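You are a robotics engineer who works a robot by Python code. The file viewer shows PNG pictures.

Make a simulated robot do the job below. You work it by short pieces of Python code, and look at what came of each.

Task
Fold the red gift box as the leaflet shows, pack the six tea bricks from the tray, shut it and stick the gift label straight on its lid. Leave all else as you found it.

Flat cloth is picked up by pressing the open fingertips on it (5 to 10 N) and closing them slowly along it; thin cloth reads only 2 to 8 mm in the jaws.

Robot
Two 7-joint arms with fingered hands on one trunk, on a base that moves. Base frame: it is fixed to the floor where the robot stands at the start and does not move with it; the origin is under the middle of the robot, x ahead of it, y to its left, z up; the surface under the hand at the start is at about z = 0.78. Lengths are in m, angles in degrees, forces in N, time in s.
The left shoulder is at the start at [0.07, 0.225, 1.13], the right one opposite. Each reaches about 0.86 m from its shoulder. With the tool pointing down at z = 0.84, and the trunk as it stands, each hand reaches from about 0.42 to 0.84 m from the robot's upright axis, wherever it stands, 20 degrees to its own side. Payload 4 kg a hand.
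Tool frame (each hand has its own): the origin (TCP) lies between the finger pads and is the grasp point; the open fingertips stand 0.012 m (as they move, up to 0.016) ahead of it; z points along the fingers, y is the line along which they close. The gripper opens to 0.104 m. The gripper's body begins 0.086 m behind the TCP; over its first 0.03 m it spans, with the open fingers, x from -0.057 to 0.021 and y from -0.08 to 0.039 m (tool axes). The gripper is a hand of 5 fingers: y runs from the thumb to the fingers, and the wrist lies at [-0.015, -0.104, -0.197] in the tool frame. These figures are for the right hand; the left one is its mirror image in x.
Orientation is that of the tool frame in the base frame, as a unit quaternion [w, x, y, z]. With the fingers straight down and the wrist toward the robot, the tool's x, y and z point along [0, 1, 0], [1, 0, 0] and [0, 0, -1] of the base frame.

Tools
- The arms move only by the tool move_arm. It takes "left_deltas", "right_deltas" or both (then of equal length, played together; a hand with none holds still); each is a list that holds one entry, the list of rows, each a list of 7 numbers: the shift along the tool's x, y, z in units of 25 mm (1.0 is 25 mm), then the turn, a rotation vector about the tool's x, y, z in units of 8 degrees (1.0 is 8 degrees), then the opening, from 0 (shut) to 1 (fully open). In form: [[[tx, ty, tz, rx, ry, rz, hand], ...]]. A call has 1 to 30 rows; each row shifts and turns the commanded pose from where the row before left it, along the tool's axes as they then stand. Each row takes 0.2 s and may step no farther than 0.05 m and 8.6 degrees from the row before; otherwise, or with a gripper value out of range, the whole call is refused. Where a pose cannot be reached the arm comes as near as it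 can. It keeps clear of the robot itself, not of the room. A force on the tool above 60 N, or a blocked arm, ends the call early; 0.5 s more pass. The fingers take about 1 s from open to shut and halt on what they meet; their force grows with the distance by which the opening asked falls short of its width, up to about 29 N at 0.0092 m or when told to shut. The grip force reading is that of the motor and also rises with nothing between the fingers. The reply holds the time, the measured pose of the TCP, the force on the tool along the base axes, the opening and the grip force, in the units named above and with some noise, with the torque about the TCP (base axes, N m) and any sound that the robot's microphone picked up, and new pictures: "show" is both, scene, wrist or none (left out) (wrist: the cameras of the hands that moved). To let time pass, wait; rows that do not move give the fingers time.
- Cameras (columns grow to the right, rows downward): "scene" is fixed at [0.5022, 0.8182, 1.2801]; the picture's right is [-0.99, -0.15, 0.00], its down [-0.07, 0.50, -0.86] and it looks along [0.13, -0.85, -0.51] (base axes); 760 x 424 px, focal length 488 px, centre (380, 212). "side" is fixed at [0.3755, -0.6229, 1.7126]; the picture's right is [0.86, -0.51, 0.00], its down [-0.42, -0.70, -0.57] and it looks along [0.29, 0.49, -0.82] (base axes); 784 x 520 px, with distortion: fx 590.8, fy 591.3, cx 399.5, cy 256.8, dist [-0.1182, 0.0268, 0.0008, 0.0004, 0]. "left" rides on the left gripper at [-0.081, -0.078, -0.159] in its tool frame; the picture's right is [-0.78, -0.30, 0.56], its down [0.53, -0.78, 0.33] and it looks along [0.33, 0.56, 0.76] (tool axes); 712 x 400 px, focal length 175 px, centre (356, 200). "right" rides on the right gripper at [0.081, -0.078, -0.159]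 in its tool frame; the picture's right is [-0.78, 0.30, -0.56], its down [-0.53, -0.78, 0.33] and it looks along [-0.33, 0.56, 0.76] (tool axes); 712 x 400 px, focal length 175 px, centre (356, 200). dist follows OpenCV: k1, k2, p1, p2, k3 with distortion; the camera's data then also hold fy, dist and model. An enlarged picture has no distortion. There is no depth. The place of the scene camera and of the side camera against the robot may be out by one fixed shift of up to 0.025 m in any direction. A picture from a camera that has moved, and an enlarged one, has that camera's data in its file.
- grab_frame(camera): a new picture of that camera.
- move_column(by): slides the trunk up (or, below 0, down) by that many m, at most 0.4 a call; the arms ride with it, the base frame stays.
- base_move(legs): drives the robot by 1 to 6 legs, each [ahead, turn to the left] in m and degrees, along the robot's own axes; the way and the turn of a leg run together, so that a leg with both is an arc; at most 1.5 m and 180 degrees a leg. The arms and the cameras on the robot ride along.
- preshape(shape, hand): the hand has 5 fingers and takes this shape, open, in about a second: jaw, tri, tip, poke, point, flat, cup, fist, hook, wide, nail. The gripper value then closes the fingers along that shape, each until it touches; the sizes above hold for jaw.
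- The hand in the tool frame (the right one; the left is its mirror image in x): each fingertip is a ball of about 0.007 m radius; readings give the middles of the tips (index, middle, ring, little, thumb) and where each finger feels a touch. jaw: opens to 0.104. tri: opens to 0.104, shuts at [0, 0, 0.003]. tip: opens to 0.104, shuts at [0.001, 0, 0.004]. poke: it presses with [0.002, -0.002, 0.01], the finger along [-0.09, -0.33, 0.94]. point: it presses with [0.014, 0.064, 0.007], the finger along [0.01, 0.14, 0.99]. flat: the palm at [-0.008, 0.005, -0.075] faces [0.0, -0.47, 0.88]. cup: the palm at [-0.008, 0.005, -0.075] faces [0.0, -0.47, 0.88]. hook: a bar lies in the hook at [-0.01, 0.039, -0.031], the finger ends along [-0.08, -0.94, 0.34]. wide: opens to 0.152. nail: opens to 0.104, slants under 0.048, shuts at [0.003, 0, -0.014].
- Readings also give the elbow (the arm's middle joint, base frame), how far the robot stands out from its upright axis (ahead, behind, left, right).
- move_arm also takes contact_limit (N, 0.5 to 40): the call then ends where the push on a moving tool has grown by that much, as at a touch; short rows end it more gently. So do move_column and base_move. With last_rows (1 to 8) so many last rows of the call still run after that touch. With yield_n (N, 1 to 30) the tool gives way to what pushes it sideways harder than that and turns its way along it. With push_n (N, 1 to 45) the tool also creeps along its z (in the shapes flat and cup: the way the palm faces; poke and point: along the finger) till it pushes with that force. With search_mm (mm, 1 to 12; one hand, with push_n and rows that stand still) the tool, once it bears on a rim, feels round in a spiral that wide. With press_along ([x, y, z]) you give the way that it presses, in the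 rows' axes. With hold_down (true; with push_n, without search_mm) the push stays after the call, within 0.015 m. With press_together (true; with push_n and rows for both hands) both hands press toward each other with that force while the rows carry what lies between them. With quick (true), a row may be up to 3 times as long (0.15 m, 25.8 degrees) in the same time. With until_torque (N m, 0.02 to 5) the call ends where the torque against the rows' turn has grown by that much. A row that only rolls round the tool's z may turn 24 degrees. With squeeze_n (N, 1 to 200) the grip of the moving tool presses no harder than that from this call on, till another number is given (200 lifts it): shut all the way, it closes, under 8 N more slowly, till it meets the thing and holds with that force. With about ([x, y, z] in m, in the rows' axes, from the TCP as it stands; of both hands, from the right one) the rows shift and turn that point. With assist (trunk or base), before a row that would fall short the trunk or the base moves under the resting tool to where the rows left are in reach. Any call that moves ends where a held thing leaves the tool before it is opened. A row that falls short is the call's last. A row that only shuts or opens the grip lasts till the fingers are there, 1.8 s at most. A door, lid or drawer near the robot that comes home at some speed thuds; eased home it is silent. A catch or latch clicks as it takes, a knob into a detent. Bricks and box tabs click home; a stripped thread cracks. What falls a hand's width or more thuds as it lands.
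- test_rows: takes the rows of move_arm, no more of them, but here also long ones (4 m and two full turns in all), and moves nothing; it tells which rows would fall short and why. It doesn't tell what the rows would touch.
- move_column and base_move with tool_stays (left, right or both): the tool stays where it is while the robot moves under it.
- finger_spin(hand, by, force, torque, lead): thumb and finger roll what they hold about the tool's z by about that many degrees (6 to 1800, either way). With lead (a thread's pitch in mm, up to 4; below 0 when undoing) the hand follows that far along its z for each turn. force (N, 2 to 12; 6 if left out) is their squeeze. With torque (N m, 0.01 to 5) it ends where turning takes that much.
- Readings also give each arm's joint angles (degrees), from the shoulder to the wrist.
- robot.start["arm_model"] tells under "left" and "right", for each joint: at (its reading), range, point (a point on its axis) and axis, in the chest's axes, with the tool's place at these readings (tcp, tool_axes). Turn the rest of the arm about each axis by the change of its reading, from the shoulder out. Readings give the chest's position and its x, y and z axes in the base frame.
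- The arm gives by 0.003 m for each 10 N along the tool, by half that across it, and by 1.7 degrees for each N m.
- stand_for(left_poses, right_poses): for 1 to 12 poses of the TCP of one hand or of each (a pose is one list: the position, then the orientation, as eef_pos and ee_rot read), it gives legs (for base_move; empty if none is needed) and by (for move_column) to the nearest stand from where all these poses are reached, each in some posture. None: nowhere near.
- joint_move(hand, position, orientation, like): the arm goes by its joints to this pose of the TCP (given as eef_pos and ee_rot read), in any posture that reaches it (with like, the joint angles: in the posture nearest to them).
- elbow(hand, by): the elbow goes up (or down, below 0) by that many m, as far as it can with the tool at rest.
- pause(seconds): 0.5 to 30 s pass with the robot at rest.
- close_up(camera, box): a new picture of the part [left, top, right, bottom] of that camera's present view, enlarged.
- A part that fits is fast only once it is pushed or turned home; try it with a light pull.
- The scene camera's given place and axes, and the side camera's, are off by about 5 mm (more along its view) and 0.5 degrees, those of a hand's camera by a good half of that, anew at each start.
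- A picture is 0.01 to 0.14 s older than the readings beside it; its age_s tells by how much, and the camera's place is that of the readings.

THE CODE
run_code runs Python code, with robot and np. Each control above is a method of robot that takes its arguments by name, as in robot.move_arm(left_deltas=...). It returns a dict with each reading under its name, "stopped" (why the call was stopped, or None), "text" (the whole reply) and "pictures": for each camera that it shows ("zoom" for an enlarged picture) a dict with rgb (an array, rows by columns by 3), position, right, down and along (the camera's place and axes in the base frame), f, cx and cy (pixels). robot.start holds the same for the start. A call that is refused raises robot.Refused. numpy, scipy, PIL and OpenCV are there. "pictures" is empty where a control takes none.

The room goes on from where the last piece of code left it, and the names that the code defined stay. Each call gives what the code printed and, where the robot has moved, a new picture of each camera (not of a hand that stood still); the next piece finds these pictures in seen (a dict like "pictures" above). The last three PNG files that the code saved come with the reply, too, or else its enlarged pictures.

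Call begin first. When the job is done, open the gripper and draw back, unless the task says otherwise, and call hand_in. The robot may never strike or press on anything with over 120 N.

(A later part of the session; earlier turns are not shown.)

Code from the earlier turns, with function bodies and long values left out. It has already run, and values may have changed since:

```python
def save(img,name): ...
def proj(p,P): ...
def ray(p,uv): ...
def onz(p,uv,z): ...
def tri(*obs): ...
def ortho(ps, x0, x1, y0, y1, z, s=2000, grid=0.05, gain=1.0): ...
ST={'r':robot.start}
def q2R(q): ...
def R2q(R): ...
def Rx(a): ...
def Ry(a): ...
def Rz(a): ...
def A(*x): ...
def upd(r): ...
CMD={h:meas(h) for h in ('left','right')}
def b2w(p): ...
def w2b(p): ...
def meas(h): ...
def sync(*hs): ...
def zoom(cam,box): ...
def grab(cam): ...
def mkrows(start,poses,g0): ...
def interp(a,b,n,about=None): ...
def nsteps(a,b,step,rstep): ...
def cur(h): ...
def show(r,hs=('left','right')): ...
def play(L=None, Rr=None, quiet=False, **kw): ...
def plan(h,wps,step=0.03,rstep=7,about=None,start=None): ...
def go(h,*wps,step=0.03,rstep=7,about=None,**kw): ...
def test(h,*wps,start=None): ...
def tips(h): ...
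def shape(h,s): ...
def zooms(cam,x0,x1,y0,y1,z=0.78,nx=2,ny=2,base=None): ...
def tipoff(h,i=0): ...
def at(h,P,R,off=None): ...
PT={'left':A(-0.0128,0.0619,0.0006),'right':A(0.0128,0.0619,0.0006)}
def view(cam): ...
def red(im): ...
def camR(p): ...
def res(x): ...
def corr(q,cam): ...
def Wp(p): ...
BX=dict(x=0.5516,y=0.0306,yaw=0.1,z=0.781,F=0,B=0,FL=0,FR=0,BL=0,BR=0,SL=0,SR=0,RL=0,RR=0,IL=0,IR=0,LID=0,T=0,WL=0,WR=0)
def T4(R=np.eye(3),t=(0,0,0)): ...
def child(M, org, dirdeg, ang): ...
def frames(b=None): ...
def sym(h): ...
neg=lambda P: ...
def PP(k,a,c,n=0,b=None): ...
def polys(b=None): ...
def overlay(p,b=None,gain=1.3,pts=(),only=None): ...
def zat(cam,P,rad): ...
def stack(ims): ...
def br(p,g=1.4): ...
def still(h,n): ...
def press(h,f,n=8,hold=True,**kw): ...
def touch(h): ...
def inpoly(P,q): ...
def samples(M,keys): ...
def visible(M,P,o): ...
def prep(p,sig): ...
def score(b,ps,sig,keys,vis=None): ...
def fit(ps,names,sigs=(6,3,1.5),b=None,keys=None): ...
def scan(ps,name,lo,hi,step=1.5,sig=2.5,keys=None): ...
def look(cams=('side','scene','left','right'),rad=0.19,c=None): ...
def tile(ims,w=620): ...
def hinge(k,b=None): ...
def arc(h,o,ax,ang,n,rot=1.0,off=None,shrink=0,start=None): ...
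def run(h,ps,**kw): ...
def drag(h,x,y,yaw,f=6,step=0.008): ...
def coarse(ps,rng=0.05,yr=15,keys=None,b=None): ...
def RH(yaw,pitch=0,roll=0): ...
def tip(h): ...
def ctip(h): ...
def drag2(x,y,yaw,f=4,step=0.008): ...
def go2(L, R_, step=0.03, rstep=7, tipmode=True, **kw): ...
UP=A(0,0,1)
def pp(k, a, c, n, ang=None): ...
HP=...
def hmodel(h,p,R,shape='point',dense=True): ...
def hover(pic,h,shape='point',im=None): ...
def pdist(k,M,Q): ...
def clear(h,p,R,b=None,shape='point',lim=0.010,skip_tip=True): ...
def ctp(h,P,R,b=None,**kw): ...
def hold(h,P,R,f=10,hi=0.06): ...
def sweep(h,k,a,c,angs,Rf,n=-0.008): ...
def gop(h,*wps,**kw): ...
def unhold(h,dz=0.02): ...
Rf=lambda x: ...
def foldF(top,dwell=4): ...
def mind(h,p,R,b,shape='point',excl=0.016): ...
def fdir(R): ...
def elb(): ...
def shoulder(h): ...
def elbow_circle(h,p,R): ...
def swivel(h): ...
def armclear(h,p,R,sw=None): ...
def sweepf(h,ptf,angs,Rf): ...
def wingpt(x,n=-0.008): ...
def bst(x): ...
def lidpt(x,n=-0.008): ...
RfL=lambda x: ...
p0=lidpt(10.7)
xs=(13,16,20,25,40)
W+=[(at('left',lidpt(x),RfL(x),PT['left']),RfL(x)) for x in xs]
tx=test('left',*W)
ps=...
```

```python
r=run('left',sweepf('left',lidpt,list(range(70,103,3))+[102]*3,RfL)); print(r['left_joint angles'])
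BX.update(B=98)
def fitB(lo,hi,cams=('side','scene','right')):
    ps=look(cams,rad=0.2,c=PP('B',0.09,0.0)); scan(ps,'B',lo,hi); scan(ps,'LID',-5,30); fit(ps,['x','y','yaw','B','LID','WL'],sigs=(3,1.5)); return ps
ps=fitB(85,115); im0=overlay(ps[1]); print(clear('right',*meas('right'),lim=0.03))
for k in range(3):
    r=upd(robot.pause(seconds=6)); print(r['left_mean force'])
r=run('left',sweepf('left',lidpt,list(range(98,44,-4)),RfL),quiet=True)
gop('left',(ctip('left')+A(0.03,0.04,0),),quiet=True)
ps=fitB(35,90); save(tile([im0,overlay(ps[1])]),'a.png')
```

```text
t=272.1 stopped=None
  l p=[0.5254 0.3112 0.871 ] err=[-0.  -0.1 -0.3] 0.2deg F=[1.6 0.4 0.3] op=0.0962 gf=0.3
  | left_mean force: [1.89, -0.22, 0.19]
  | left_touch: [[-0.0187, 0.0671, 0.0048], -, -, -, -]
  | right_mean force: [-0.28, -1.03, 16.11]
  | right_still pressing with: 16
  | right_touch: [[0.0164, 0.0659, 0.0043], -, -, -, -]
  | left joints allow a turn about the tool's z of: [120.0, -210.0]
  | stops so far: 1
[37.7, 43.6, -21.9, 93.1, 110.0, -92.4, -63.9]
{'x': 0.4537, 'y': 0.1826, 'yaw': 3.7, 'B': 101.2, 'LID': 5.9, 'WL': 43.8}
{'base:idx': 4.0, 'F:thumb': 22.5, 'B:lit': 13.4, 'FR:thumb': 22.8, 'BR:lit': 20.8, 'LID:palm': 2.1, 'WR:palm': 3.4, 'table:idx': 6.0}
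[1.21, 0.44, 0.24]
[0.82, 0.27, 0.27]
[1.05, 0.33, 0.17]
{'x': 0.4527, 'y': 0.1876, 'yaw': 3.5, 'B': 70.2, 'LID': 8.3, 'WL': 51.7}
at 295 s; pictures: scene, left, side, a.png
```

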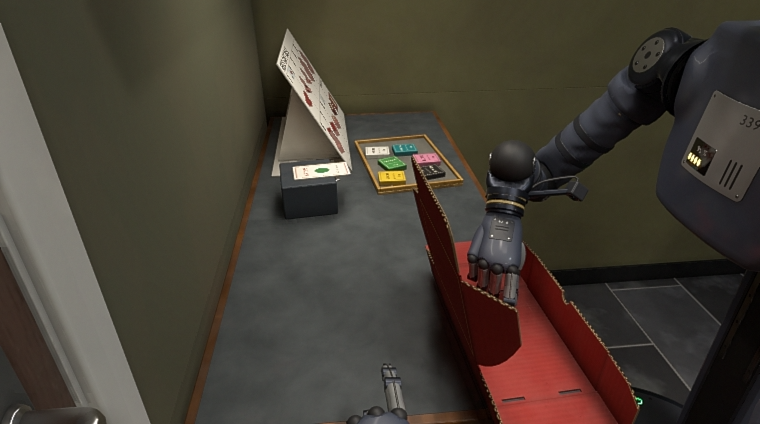

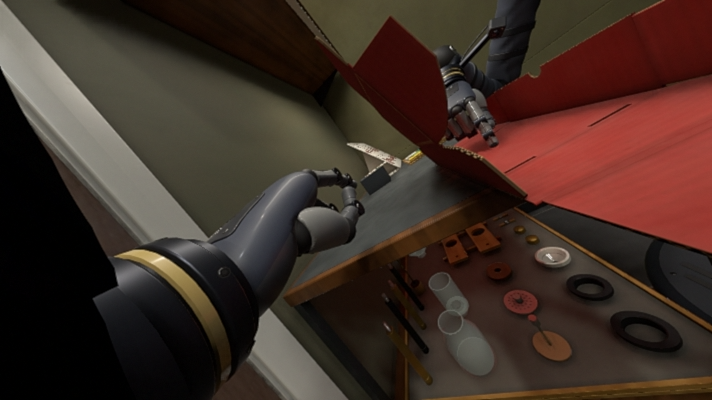

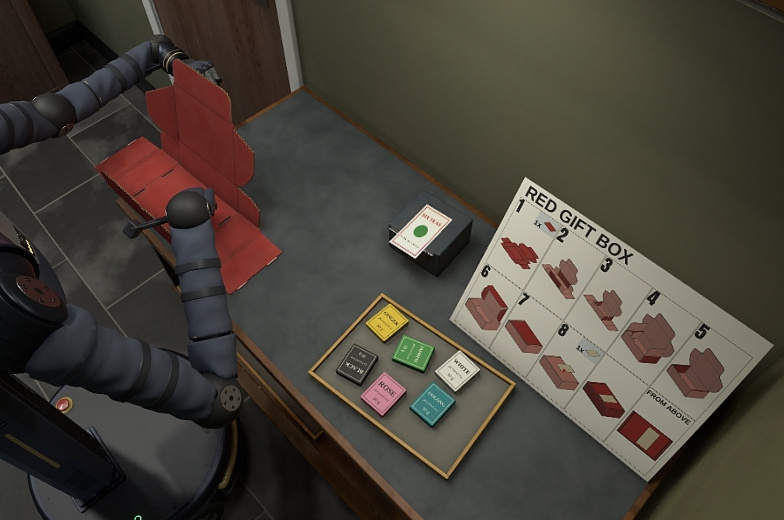

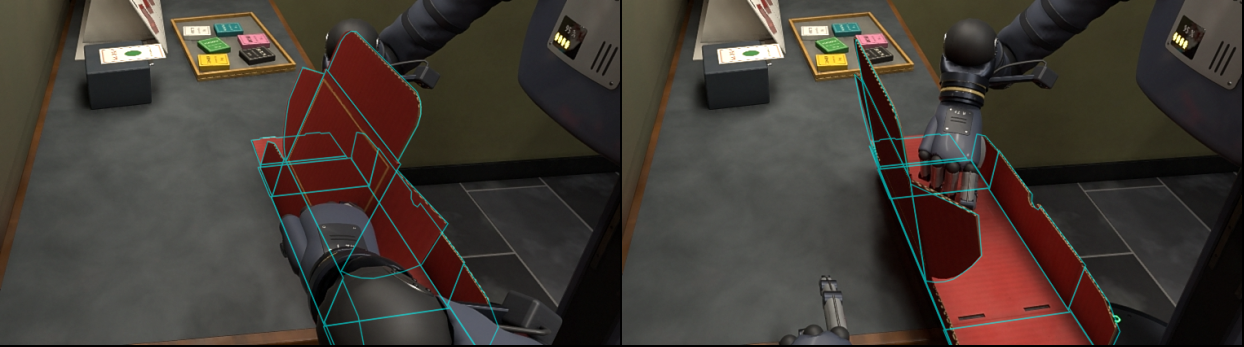

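```python
BX.update(x=0.4537,y=0.183,yaw=3.6,WL=44,LID=0)
ps=look(('side','scene','right','left'),rad=0.17,c=PP('B',0.08,0.0)); scan(ps,'B',60,90,step=1); fit(ps,['B','LID','WL','F'],sigs=(3,1.5)); fit(ps,['x','y','yaw','B','LID','WL','F'],sigs=(1.5,))
save(tile([overlay(p) for p in ps]),'a.png')
bb={**BX,'B':118,'LID':7}
for a,c in ((-0.015,-0.06),(-0.025,-0.06),(-0.035,-0.06),(-0.015,-0.08),(-0.025,-0.08),(-0.035,-0.08)):
    best=[]
    for yaw in (70,75,80,85,90):
      for pitch in (5,10,15):
        for roll in (0,-10):
            R=RH(yaw,pitch,roll);P=PP('base',a,c,0.007,bb)
            best.append((round(mind('right',at('right',P,R,PT['right']),R,bb,excl=0.04)*1000,1),yaw,pitch,roll))
    best.sort(reverse=True);print(a,c,[tuple(map(float,x)) for x in best[:4]])
```

```text
{'B': 74.9, 'LID': 2.0, 'WL': 47.2, 'F': 88.8}
{'x': 0.4529, 'y': 0.1845, 'yaw': 3.7, 'B': 74.3, 'LID': 2.4, 'WL': 45.6, 'F': 89.4}
-0.015 -0.06 [(-3.7, 75.0, 15.0, -10.0), (-7.3, 70.0, 15.0, 0.0), (-8.7, 70.0, 10.0, -10.0), (-9.3, 75.0, 10.0, -10.0)]
-0.025 -0.06 [(-4.0, 80.0, 15.0, -10.0), (-5.4, 75.0, 15.0, 0.0), (-6.4, 80.0, 10.0, -10.0), (-6.7, 70.0, 10.0, 0.0)]
-0.035 -0.06 [(-3.3, 80.0, 15.0, 0.0), (-3.5, 85.0, 10.0, -10.0), (-4.4, 90.0, 15.0, -10.0), (-4.9, 85.0, 15.0, -10.0)]
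-0.015 -0.08 [(1.7, 70.0, 15.0, 0.0), (0.2, 75.0, 15.0, 0.0), (-1.6, 75.0, 15.0, -10.0), (-4.7, 80.0, 15.0, 0.0)]
-0.025 -0.08 [(0.3, 75.0, 15.0, 0.0), (-0.2, 80.0, 15.0, 0.0), (-2.0, 80.0, 15.0, -10.0), (-2.2, 85.0, 15.0, 0.0)]
-0.035 -0.08 [(-1.1, 80.0, 15.0, 0.0), (-2.7, 85.0, 15.0, 0.0), (-3.0, 85.0, 15.0, -10.0), (-3.3, 85.0, 10.0, -10.0)]
at 295 s; pictures: a.png
```

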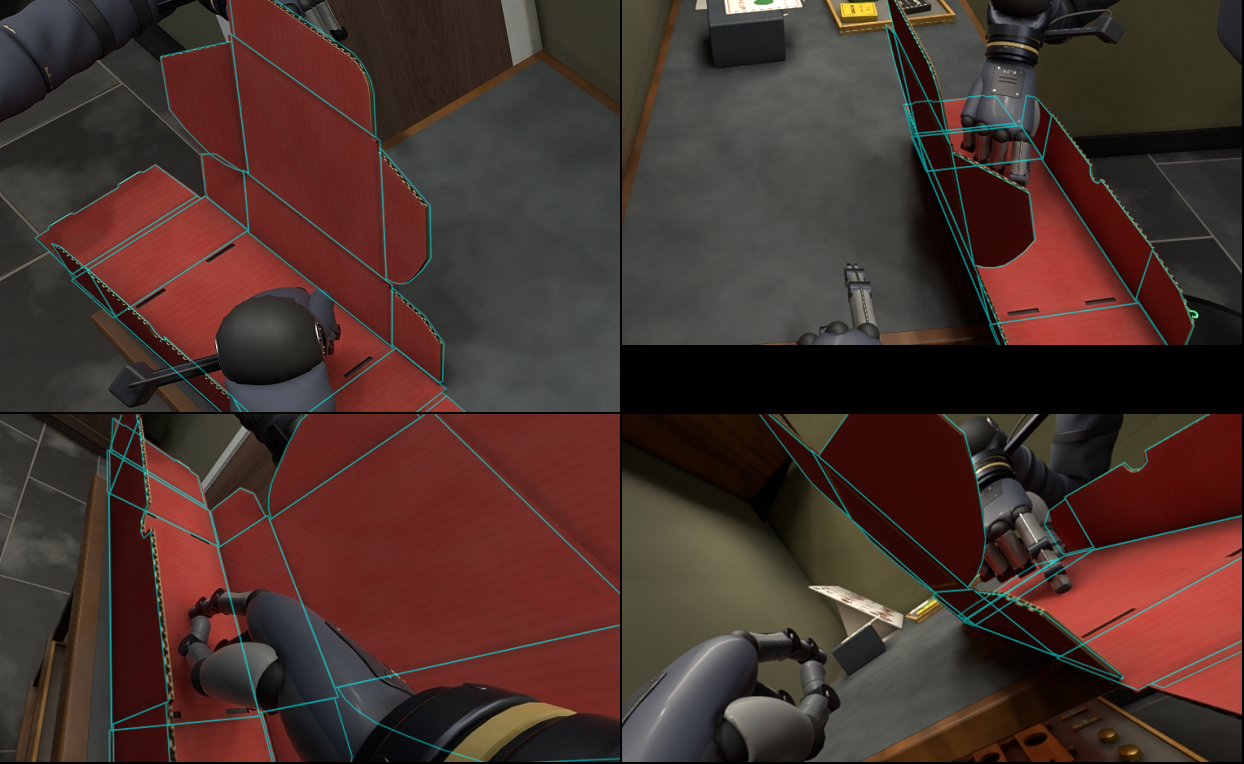

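```python
unhold('right',0.02); sync()
r=upd(robot.move_column(by=0.045,tool_stays='both')); sync(); elb()
ph=PP('base',-0.018,-0.082); RRh=RH(77,14)
bb={**BX,'B':115,'LID':7}
print(ctp('right',ph+0.007*UP,RRh,bb,lim=0.02))
gop('right',(ph+0.028*UP,RRh),quiet=True); elb(); print(armclear('right',*meas('right')))
def lidpt(x,n=-0.008): return PP('LID',0.035,0.045,n,b=bst(x))
RfL=lambda x: RH(-107,np.interp(x,[70,115],[28,20]))
xs=(62,75,90,105,118)
W=[(at('left',lidpt(x),RfL(x),PT['left']),RfL(x)) for x in xs]
print(test('left',*W)[:200])
for w,x in zip(W,(74.5,)+xs[1:]): print(x,armclear('left',*w),clear('left',*w,bst(x),lim=0.015))
print(tip('left'),lidpt(62))
```

```text
elbows [0.373 0.479 0.956] [ 0.251 -0.237  0.854]
{'base:idx': 5.7, 'FR:thumb': 10.9, 'BR:lit': 15.0, 'SR:thumb': 12.4, 'WR:palm': 2.9, 'table:idx': 7.7}
elbows [0.371 0.476 0.96 ] [ 0.203 -0.318  0.886]
{'elbow': array([ 0.202, -0.318,  0.887]), 'table': 0.101, 'reach': 0.346}
every row is in reach
left fingertips at the last pose, as now bent (base frame): [[0.409, 0.336, 0.878], [0.437, 0.42, 0.908], [0.453, 0.423, 0.913], [0.465, 0.424, 0.917], [0.407, 0.376, 0.893]]
74.5 {'elbow': array([0.364, 0.466, 0.946]), 'table': 0.17, 'reach': 0.588} {}
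75 {'elbow': array([0.346, 0.478, 0.932]), 'table': 0.171, 'reach': 0.564} {'LID:idx': -1.4, 'WL:idx': 2.5}
90 {'elbow': array([0.326, 0.489, 0.919]), 'table': 0.173, 'reach': 0.532} {'LID:idx': 0.9, 'WL:thumb': 11.3}
105 {'elbow': array([0.307, 0.497, 0.907]), 'table': 0.174, 'reach': 0.501} {'LID:idx': 2.5, 'WL:thumb': 13.9}
118 {'elbow': array([0.289, 0.502, 0.896]), 'table': 0.173, 'reach': 0.477} {'LID:idx': 3.7}
[0.6469 0.3029 0.8695] [0.5771 0.2376 0.8689]
at 299 s; pictures: scene, right, side
```

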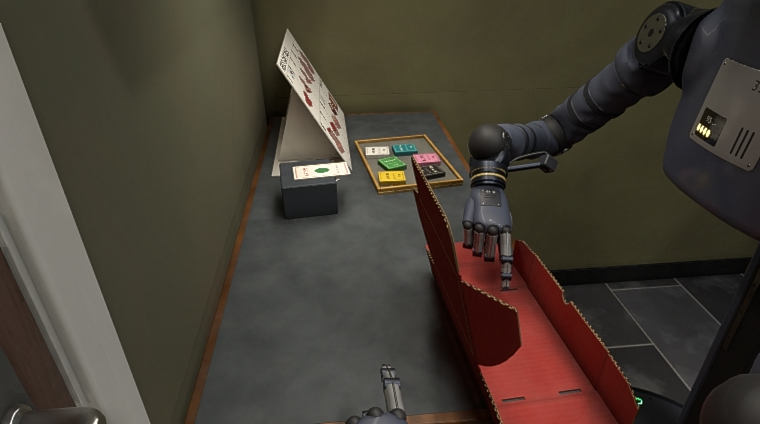

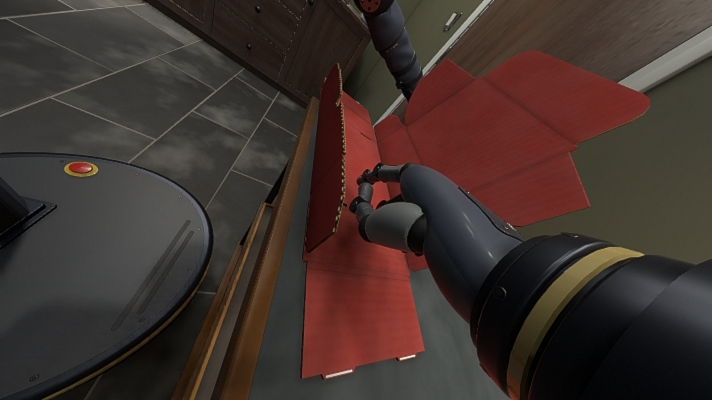

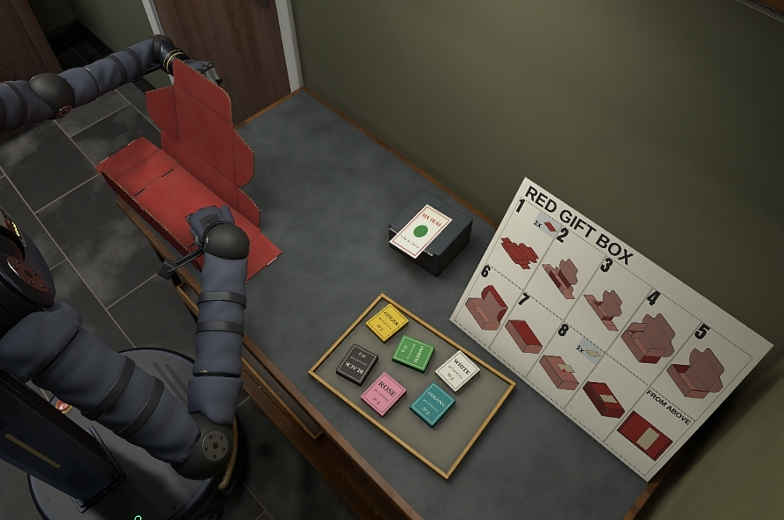

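```python
def press(h,f,n=8,hold=True,d=(0,0,-1),**kw):
    if hold: kw['hold_down']=True
    return run(h,still(h,n),push_n=f,press_along=[float(v) for v in CMD[h][1].T@A(*d)],**kw)
gop('right',(ph+0.013*UP,),quiet=True); press('right',14,n=12); print(tip('right'),ph)
gop('left',(lidpt(62)+A(0.01,0.03,0),RfL(62)),(lidpt(62),),quiet=True)
r=run('left',sweepf('left',lidpt,list(range(66,115,3))+[115]*3,RfL))
BX.update(B=113,LID=5)
ps=look(('side','scene','left'),rad=0.17,c=PP('B',0.08,0.0)); scan(ps,'B',100,125,step=1); fit(ps,['x','y','yaw','B','LID'],sigs=(3,1.5)); im0=overlay(ps[1])
r=upd(robot.pause(seconds=16)); print(r['left_mean force'])
r=run('left',sweepf('left',lidpt,list(range(111,66,-4)),RfL),quiet=True)
gop('left',(ctip('left')+A(0.03,0.04,0),),quiet=True)
BX.update(LID=2)
ps=look(('side','scene','right','left'),rad=0.17,c=PP('B',0.08,0.0)); scan(ps,'B',70,100,step=1); fit(ps,['x','y','yaw','B','LID','F'],sigs=(3,1.5))
save(tile([im0,overlay(ps[1]),overlay(ps[0]),overlay(ps[2])]),'a.png')
```

```text
t=302.3 stopped=None
  r p=[0.4413 0.043  0.768 ] err=[  2.2   3.1 -11.6] 2.6deg F=[-0.3 -1.4 14.8] op=0.0000 gf=0.0
  | left_mean force: [0.03, -0.08, -0.02]
  | right_mean force: [0.15, -3.05, 10.37]
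  | right_still pressing with: 14
  | right_touch: [[0.0143, 0.0636, 0.0029], -, -, -, -]
  | right joints allow a turn about the tool's z of: [110.0, -240.0]
  | stops so far: 1
[0.4415 0.1069 0.7875] [0.4402 0.1015 0.781 ]
t=309.4 stopped=None
  l p=[0.5134 0.2841 0.8592] err=[-0.8  0.4  1.4] 0.3deg F=[0.  0.9 1.6] op=0.0002 gf=0.1
  | left_mean force: [1.28, 0.24, 0.56]
  | left_touch: [[-0.0188, 0.0682, 0.0053], -, -, -, -]
  | right_mean force: [-0.24, 1.26, 13.83]
  | right_still pressing with: 14
  | right_touch: [[0.0147, 0.0615, 0.0026], -, -, -, -]
  | left joints allow a turn about the tool's z of: [120.0, -220.0]
  | stops so far: 1
{'x': 0.4539, 'y': 0.1848, 'yaw': 3.4, 'B': 111.8, 'LID': 8.8}
[0.84, 0.33, 0.48]
{'x': 0.4525, 'y': 0.1849, 'yaw': 3.5, 'B': 91.5, 'LID': 1.6, 'F': 89.5}
at 329 s; pictures: scene, right, left, side, a.png
```

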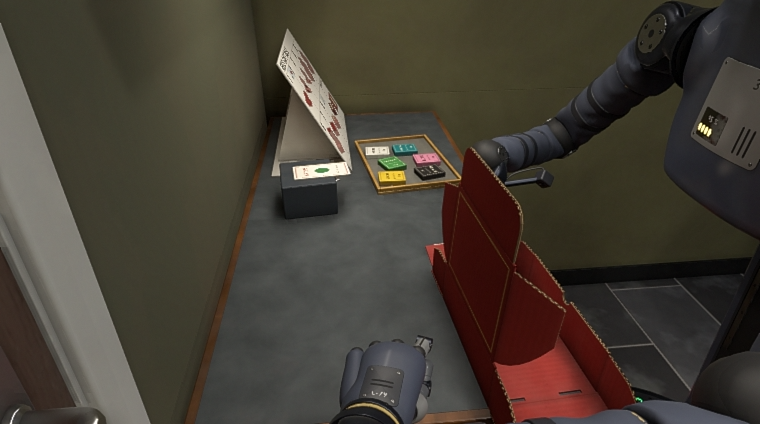

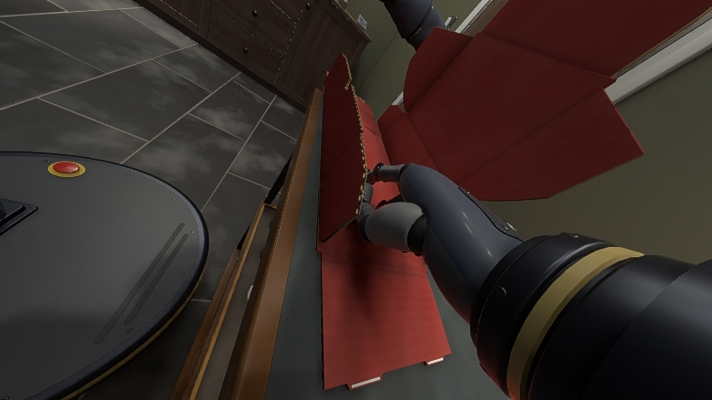

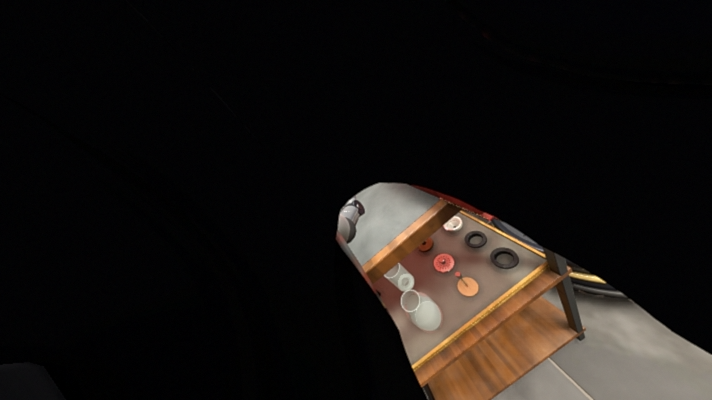

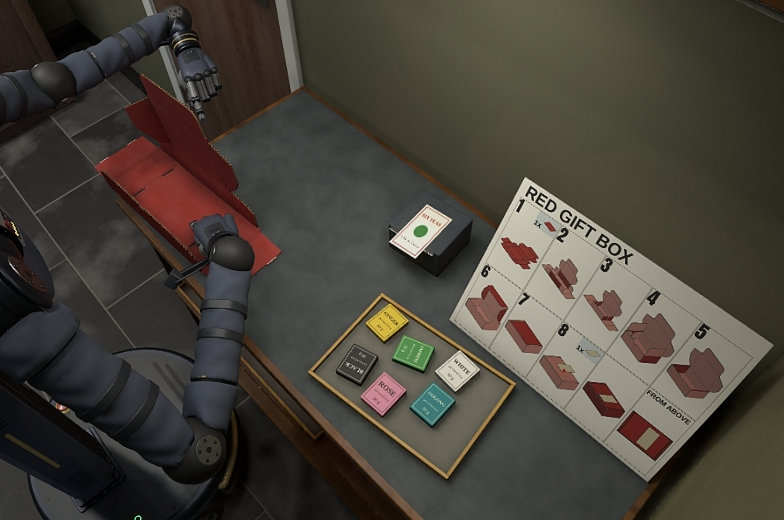

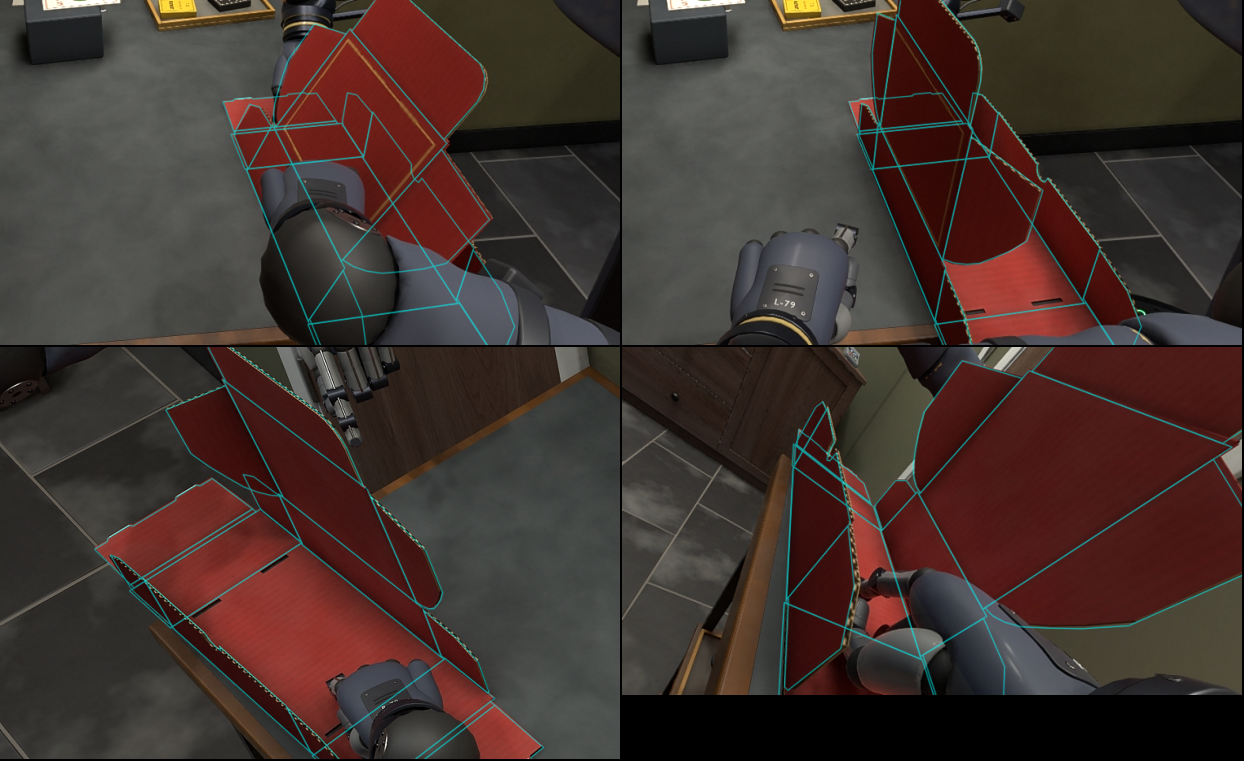

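```python
gop('left',(ctip('left')+A(0.0,0.09,0.02),RH(-80,25)),(A(0.50,0.46,0.90),RH(-70,25)),quiet=True); sync('left'); print(ST['r']['left_joint angles'])
def report(h,k,ptf,Rf,angs,extra=None,lim=0.008):
    for x in angs:
        b={**BX,k:x}
        if extra: b.update(extra(x))
        print(' ',x,ptf(x).round(3),ctp(h,ptf(x),Rf(x),b,lim=lim))
def earpt(k,a=0.056,hgt=0.034):
    s=1 if k in('FL','BR') else -1
    return lambda x,n=-0.008: PP(k,a,s*hgt,n,b={**BX,k:x})
RF1=lambda x: RH(np.interp(x,[0,112],[-45,-88]),25)
print('FL');report('left','FL',earpt('FL'),RF1,(0,30,60,90,112,120))
BX['FL']=90
RB1=lambda x: RH(np.interp(x,[0,112],[-92,-85]),28)
print('BL');report('left','BL',earpt('BL'),RB1,(0,30,60,90,112,120))
BX['FL']=0
ph=PP('base',-0.005,0.0); RRh=RH(78,3); print(ctp('right',ph+0.007*UP,RRh,{**BX,'FL':115,'BL':115},lim=0.02))
```

```text
[-2.3, 63.8, 10.3, 88.1, 123.6, -80.5, -77.7]
FL
  0 [0.363 0.341 0.815] {'FL:idx': 2.5}
  30 [0.392 0.339 0.815] {'FL:idx': 3.3}
  60 [0.417 0.323 0.815] {'FL:idx': 3.7}
  90 [0.43  0.297 0.815] {'FL:idx': 3.8}
  112 [0.43  0.275 0.815] {'FL:idx': 3.5}
  120 [0.428 0.268 0.815] {'FL:idx': 3.2}
BL
  0 [0.521 0.35  0.815] {'BL:idx': -0.0}
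  30 [0.492 0.345 0.814] {'BL:idx': 2.1}
  60 [0.47  0.326 0.814] {'BL:idx': 3.6}
  90 [0.46  0.299 0.813] {'BL:idx': 4.1}
  112 [0.463 0.277 0.814] {'BL:idx': 3.9}
  120 [0.466 0.27  0.814] {'BL:idx': 3.6}
{'base:idx': 6.1, 'LID:lit': 16.0, 'table:idx': 8.1}
at 331 s; pictures: scene, left, side
```

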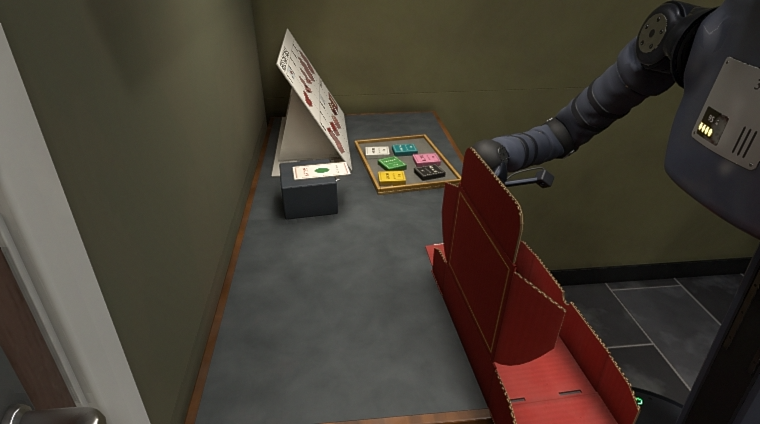

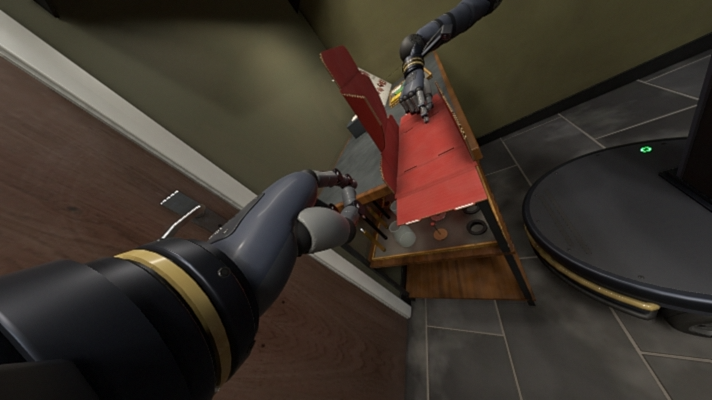

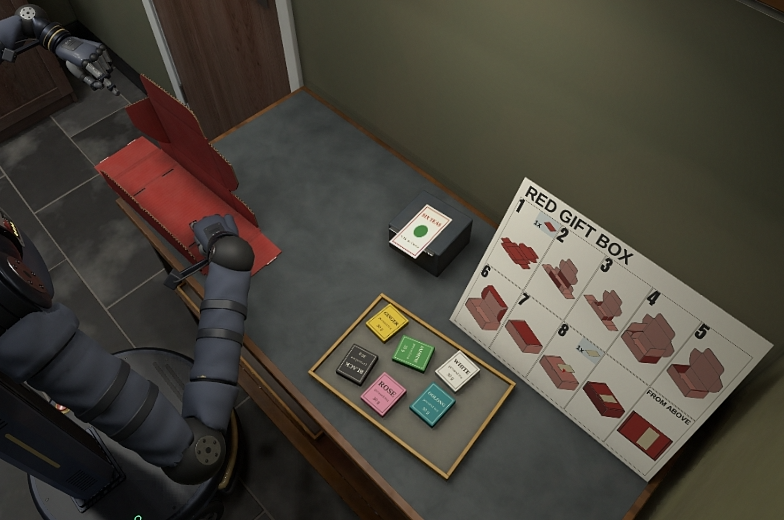

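```python
SH={'left':'point','right':'point'}
def pathcheck(h,ps,b=None,lim=0.004):
    worst=(1,None,None);wa=1
    for i,(p,R,g) in enumerate(ps):
        c=clear(h,p,R,b,shape=SH[h],lim=0.05,skip_tip=False)
        if c:
            k=min(c,key=c.get)
            if c[k]/1000<worst[0]: worst=(c[k]/1000,k,i)
        wa=min(wa,armclear(h,p,R)['table'])
    return worst,wa
def safe(h,*wps,lim=0.004,step=0.025,b=None,**kw):
    R=CMD[h][1];W=[]
    for w in wps:
        if len(w)>1 and w[1] is not None: R=w[1]
        W.append((at(h,w[0],R,PT[h]),R))
    fine=plan(h,W,0.008,4,PT[h]);w,wa=pathcheck(h,fine,b)
    if w[0]<lim or wa<0.02: raise RuntimeError('path too close: %s of %d, arm %.3f'%(w,len(fine),wa))
    kw.setdefault('quiet',True)
    r=go(h,*W,about=PT[h],step=step,**kw)
    if r['stopped']: raise RuntimeError('stopped')
    if 'out of reach' in r['text']: print('OUT OF REACH',h); show(r,(h,))
    return r
def hold(h,P,R,f=14,via=()):
    safe(h,*via,(P+0.03*UP,R),(P+0.014*UP,),lim=0.003); r=press(h,f,n=12,quiet=True); print('hold',h,tip(h).round(4),b2w(r[h+'_force']).round(1)); elb()
unhold('right',0.02)
hold('right',ph,RRh)
f=earpt('FL')
safe('left',(A(0.36,0.44,0.90),RF1(0)),(f(-25)+A(-0.01,0.01,0),),(f(-12),))
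r=run('left',sweepf('left',f,list(range(-6,114,6))+[114]*3,RF1))
BX['FL']=110
ps=look(('side','right','left'),rad=0.09,c=PP('base',-0.04,0.1,0.035)); scan(ps,'FL',90,130); fit(ps,['F','FL'],sigs=(3,1.5)); im0=overlay(ps[1])
r=upd(robot.pause(seconds=12)); print(r['left_mean force'])
r=run('left',sweepf('left',f,list(range(108,60,-8)),RF1),quiet=True)
gop('left',(ctip('left')+A(0,0.05,0.01),),quiet=True)
ps=look(('side','right','left'),rad=0.09,c=PP('base',-0.04,0.1,0.035)); scan(ps,'FL',60,120); fit(ps,['x','y','yaw','F','FL'],sigs=(3,1.5))
save(tile([im0]+[overlay(p) for p in ps]),'a.png')
```

```text
hold right [0.4474 0.1858 0.7868] [-0.9 -3.2 12.4]
elbows [0.138 0.64  0.989] [ 0.266 -0.24   0.866]
t=344.4 stopped=None
  l p=[0.4408 0.3303 0.7891] err=[ 0.3  0.3 -0.8] 0.2deg F=[ 0.3  2.  -0.6] op=0.0002 gf=0.2
  | left_mean force: [-0.21, 0.7, -0.22]
  | left_touch: [[-0.0197, 0.0693, 0.0047], -, -, -, -]
  | right_mean force: [0.45, -2.72, 14.55]
  | right_still pressing with: 14
  | right_touch: [[0.0161, 0.0648, 0.0049], -, -, -, -]
  | left joints allow a turn about the tool's z of: [130.0, -140.0]
  | stops so far: 1
{'F': 87.7, 'FL': 116.3}
[0.09, 0.49, -0.03]
{'x': 0.4536, 'y': 0.1871, 'yaw': 3.6, 'F': 83.2, 'FL': 89.0}
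at 359 s; pictures: scene, right, left, side, a.png
```

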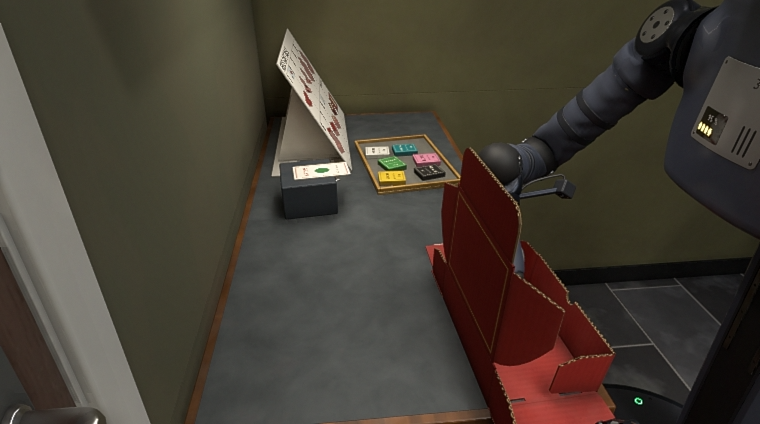

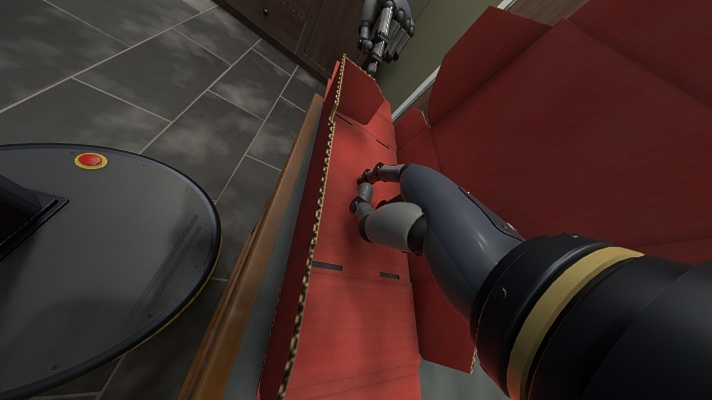

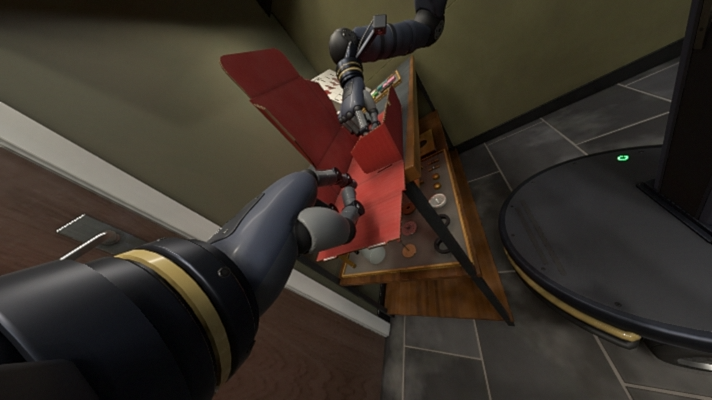

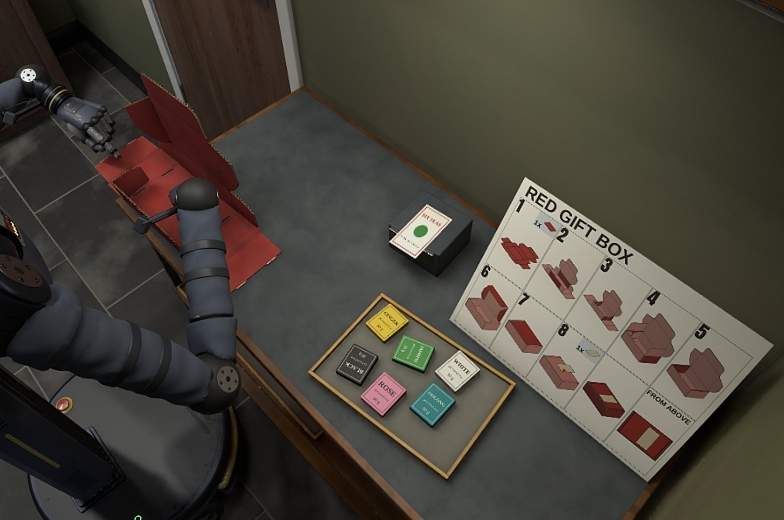

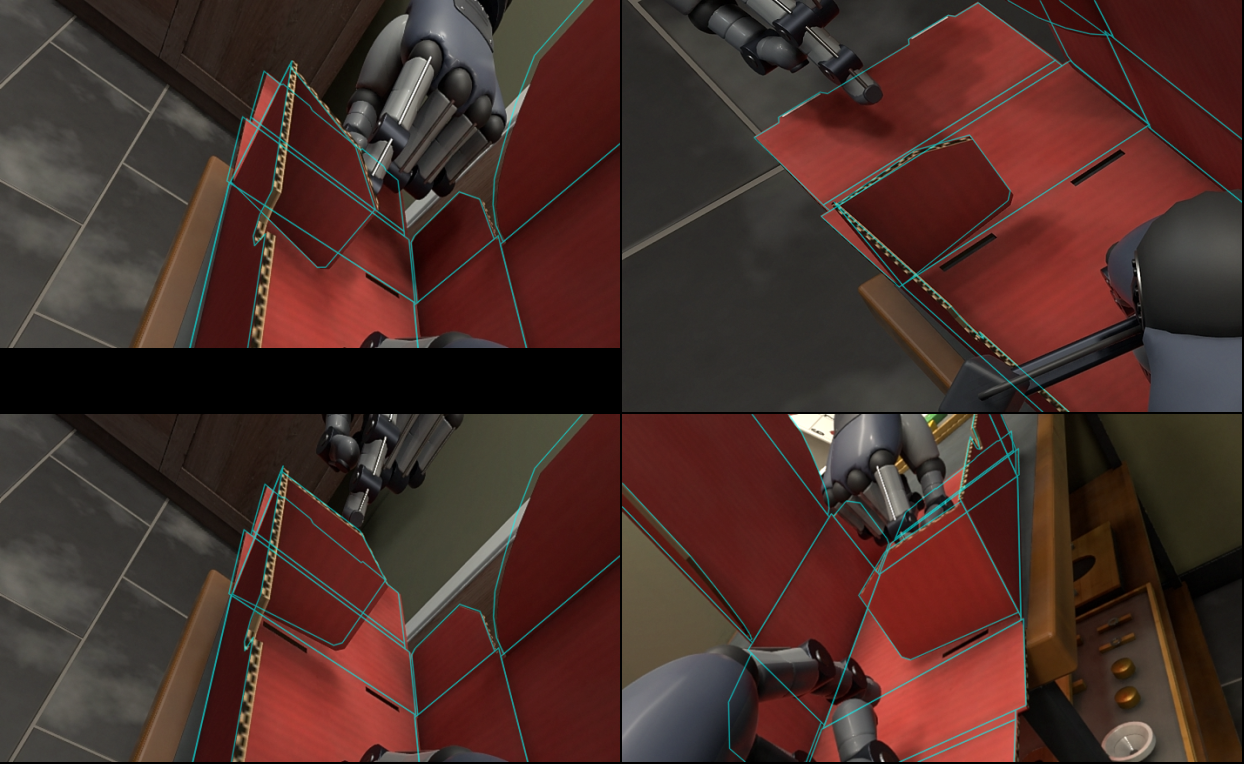

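```python
f=earpt('BL')
safe('left',(A(0.47,0.43,0.83),RB1(0)),(A(0.535,0.42,0.82),),(f(-14),))
r=run('left',sweepf('left',f,list(range(-8,113,6))+[113]*3,RB1))
BX['BL']=110
ps=look(('side','right','left'),rad=0.09,c=PP('base',0.02,0.1,0.035)); scan(ps,'BL',90,130); fit(ps,['B','BL'],sigs=(3,1.5)); im0=overlay(ps[1])
r=upd(robot.pause(seconds=12)); print(r['left_mean force'])
r=run('left',sweepf('left',f,list(range(108,60,-8)),RB1),quiet=True)
gop('left',(ctip('left')+A(0,0.06,0.01),),quiet=True)
ps=look(('side','right','left','scene'),rad=0.10,c=PP('base',0.0,0.1,0.05)); scan(ps,'BL',60,120); fit(ps,['x','y','yaw','F','FL','B','BL','LID'],sigs=(3,1.5))
save(tile([overlay(p) for p in ps]),'a.png')
```

```text
t=366.6 stopped=None
  l p=[0.4726 0.3343 0.7842] err=[ 0.7  0.1 -0.8] 0.4deg F=[-0.6 -0.1  0.5] op=0.0959 gf=0.0
  | left_mean force: [-0.57, 0.48, 0.09]
  | left_touch: [[-0.0106, 0.0693, 0.0046], -, -, -, -]
  | right_mean force: [0.03, -0.02, 13.71]
  | right_still pressing with: 14
  | right_touch: [[0.0165, 0.0653, 0.005], -, -, -, -]
  | left joints allow a turn about the tool's z of: [130.0, -150.0]
  | stops so far: 1
{'B': 90.1, 'BL': 114.5}
[-0.28, 0.42, 0.03]
{'x': 0.4534, 'y': 0.1862, 'yaw': 3.5, 'F': 83.8, 'FL': 91.0, 'B': 87.0, 'BL': 89.5, 'LID': 1.1}
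at 381 s; pictures: scene, left, side, a.png
```

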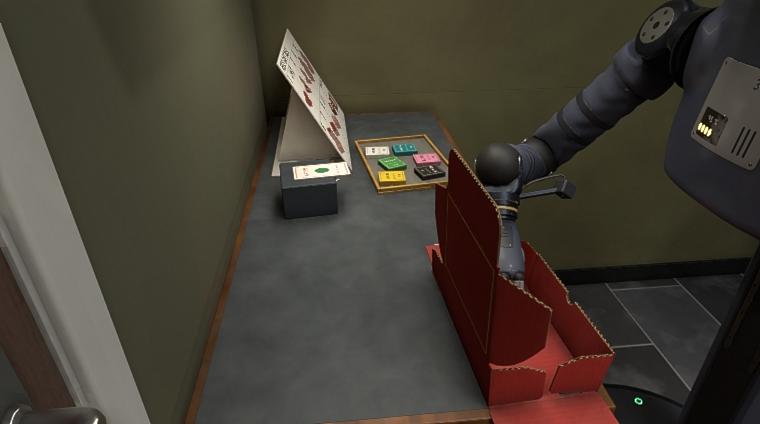

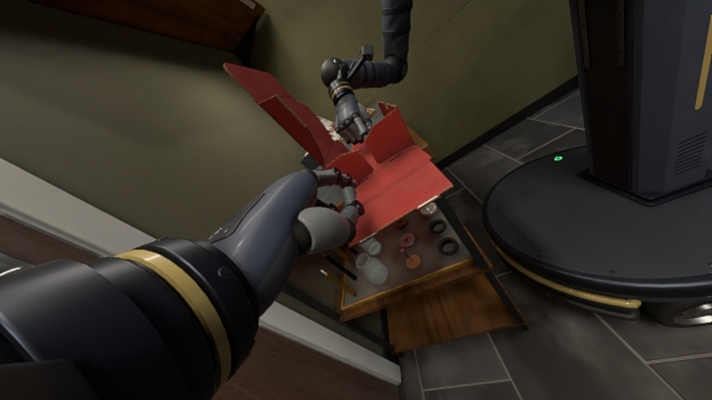

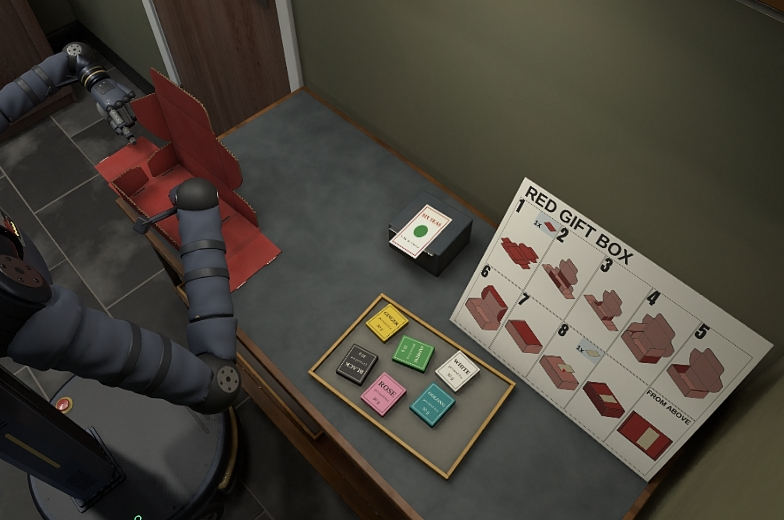

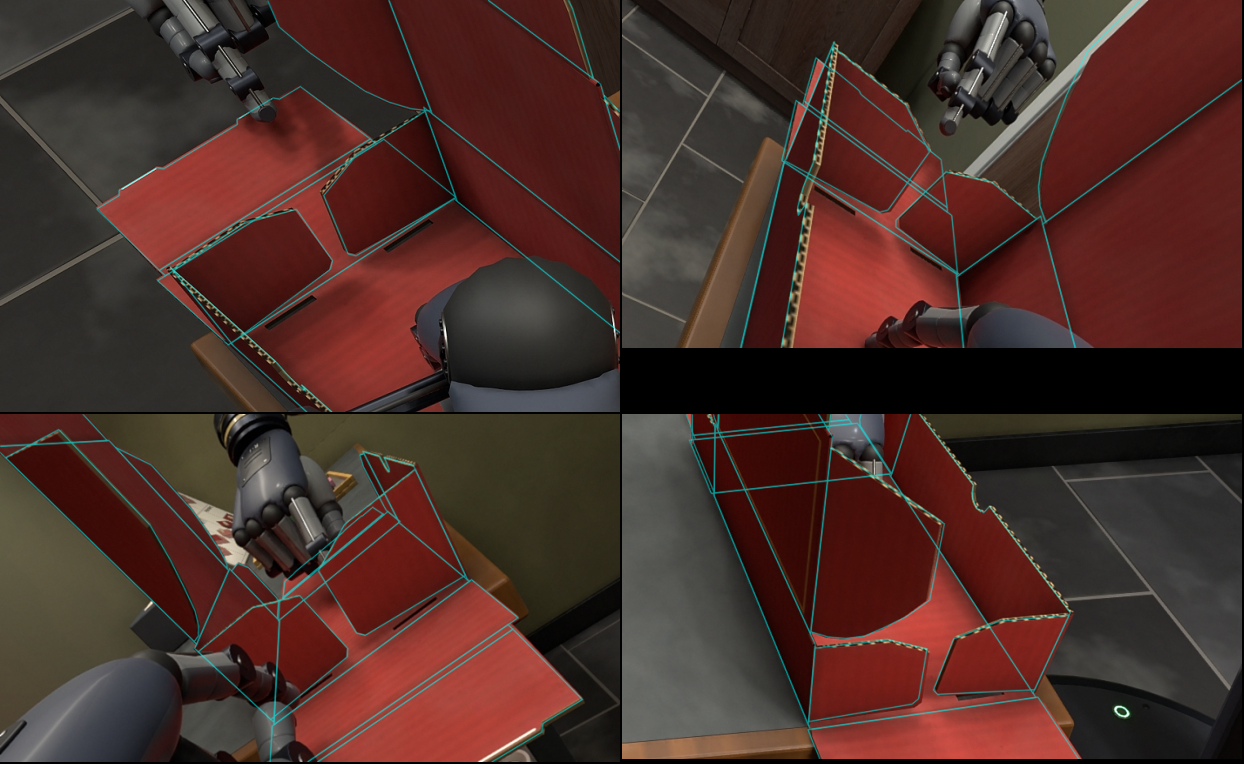

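```python
safe('left',(ctip('left')+A(0,0.08,0.02),),(A(0.47,0.47,1.03),RH(-30,15)))
shape('left','tip'); go('left',(None,None,0.30),quiet=True); robot.pause(seconds=0.6); r=go('left',(None,None,0.30),quiet=True); sync('left')
print(r['left_fingertips'],r['left_opening'])
def tipmodel(op):
    y=op/2+0.0075
    ch=[list(c) for c in HP['point']]
    ch[0]=[(0.012,0.030,-0.083,0.011),(0.006,0.030+0.55*y,-0.040,0.009),(0.003,0.018+0.8*y,-0.014,0.008),(0.0,y,0.004,0.007)]
    ch[4]=[(0.005,-0.040,-0.105,0.015),(0.002,-0.030-0.5*y,-0.052,0.013),(0.001,-0.021-0.85*y,-0.017,0.010),(0.0,-y,0.003,0.008)]
    for i in (1,2,3): ch[i]=ch[i][:1]+[(a,b,c+0.007,d) for a,b,c,d in ch[i][1:]]
    return ch
HP['tip']=tipmodel(r['left_opening']); SH['left']='tip'
p,R=meas('left'); ims=[hover(zat(c,p+R@A(0,0,-0.04),rad),'left','tip') for c,rad in (('scene',0.07),('side',0.07),('right',0.08),('left',0.08))]
save(tile(ims,700),'a.png')
```

```text
[[0.0001, 0.0225, 0.0039], [0.0092, -0.0044, -0.0471], [0.0245, -0.0074, -0.0552], [0.0367, -0.0075, -0.0618], [0.0004, -0.0242, 0.0035]] 0.0284
at 388 s; pictures: scene, left, side, a.png
```

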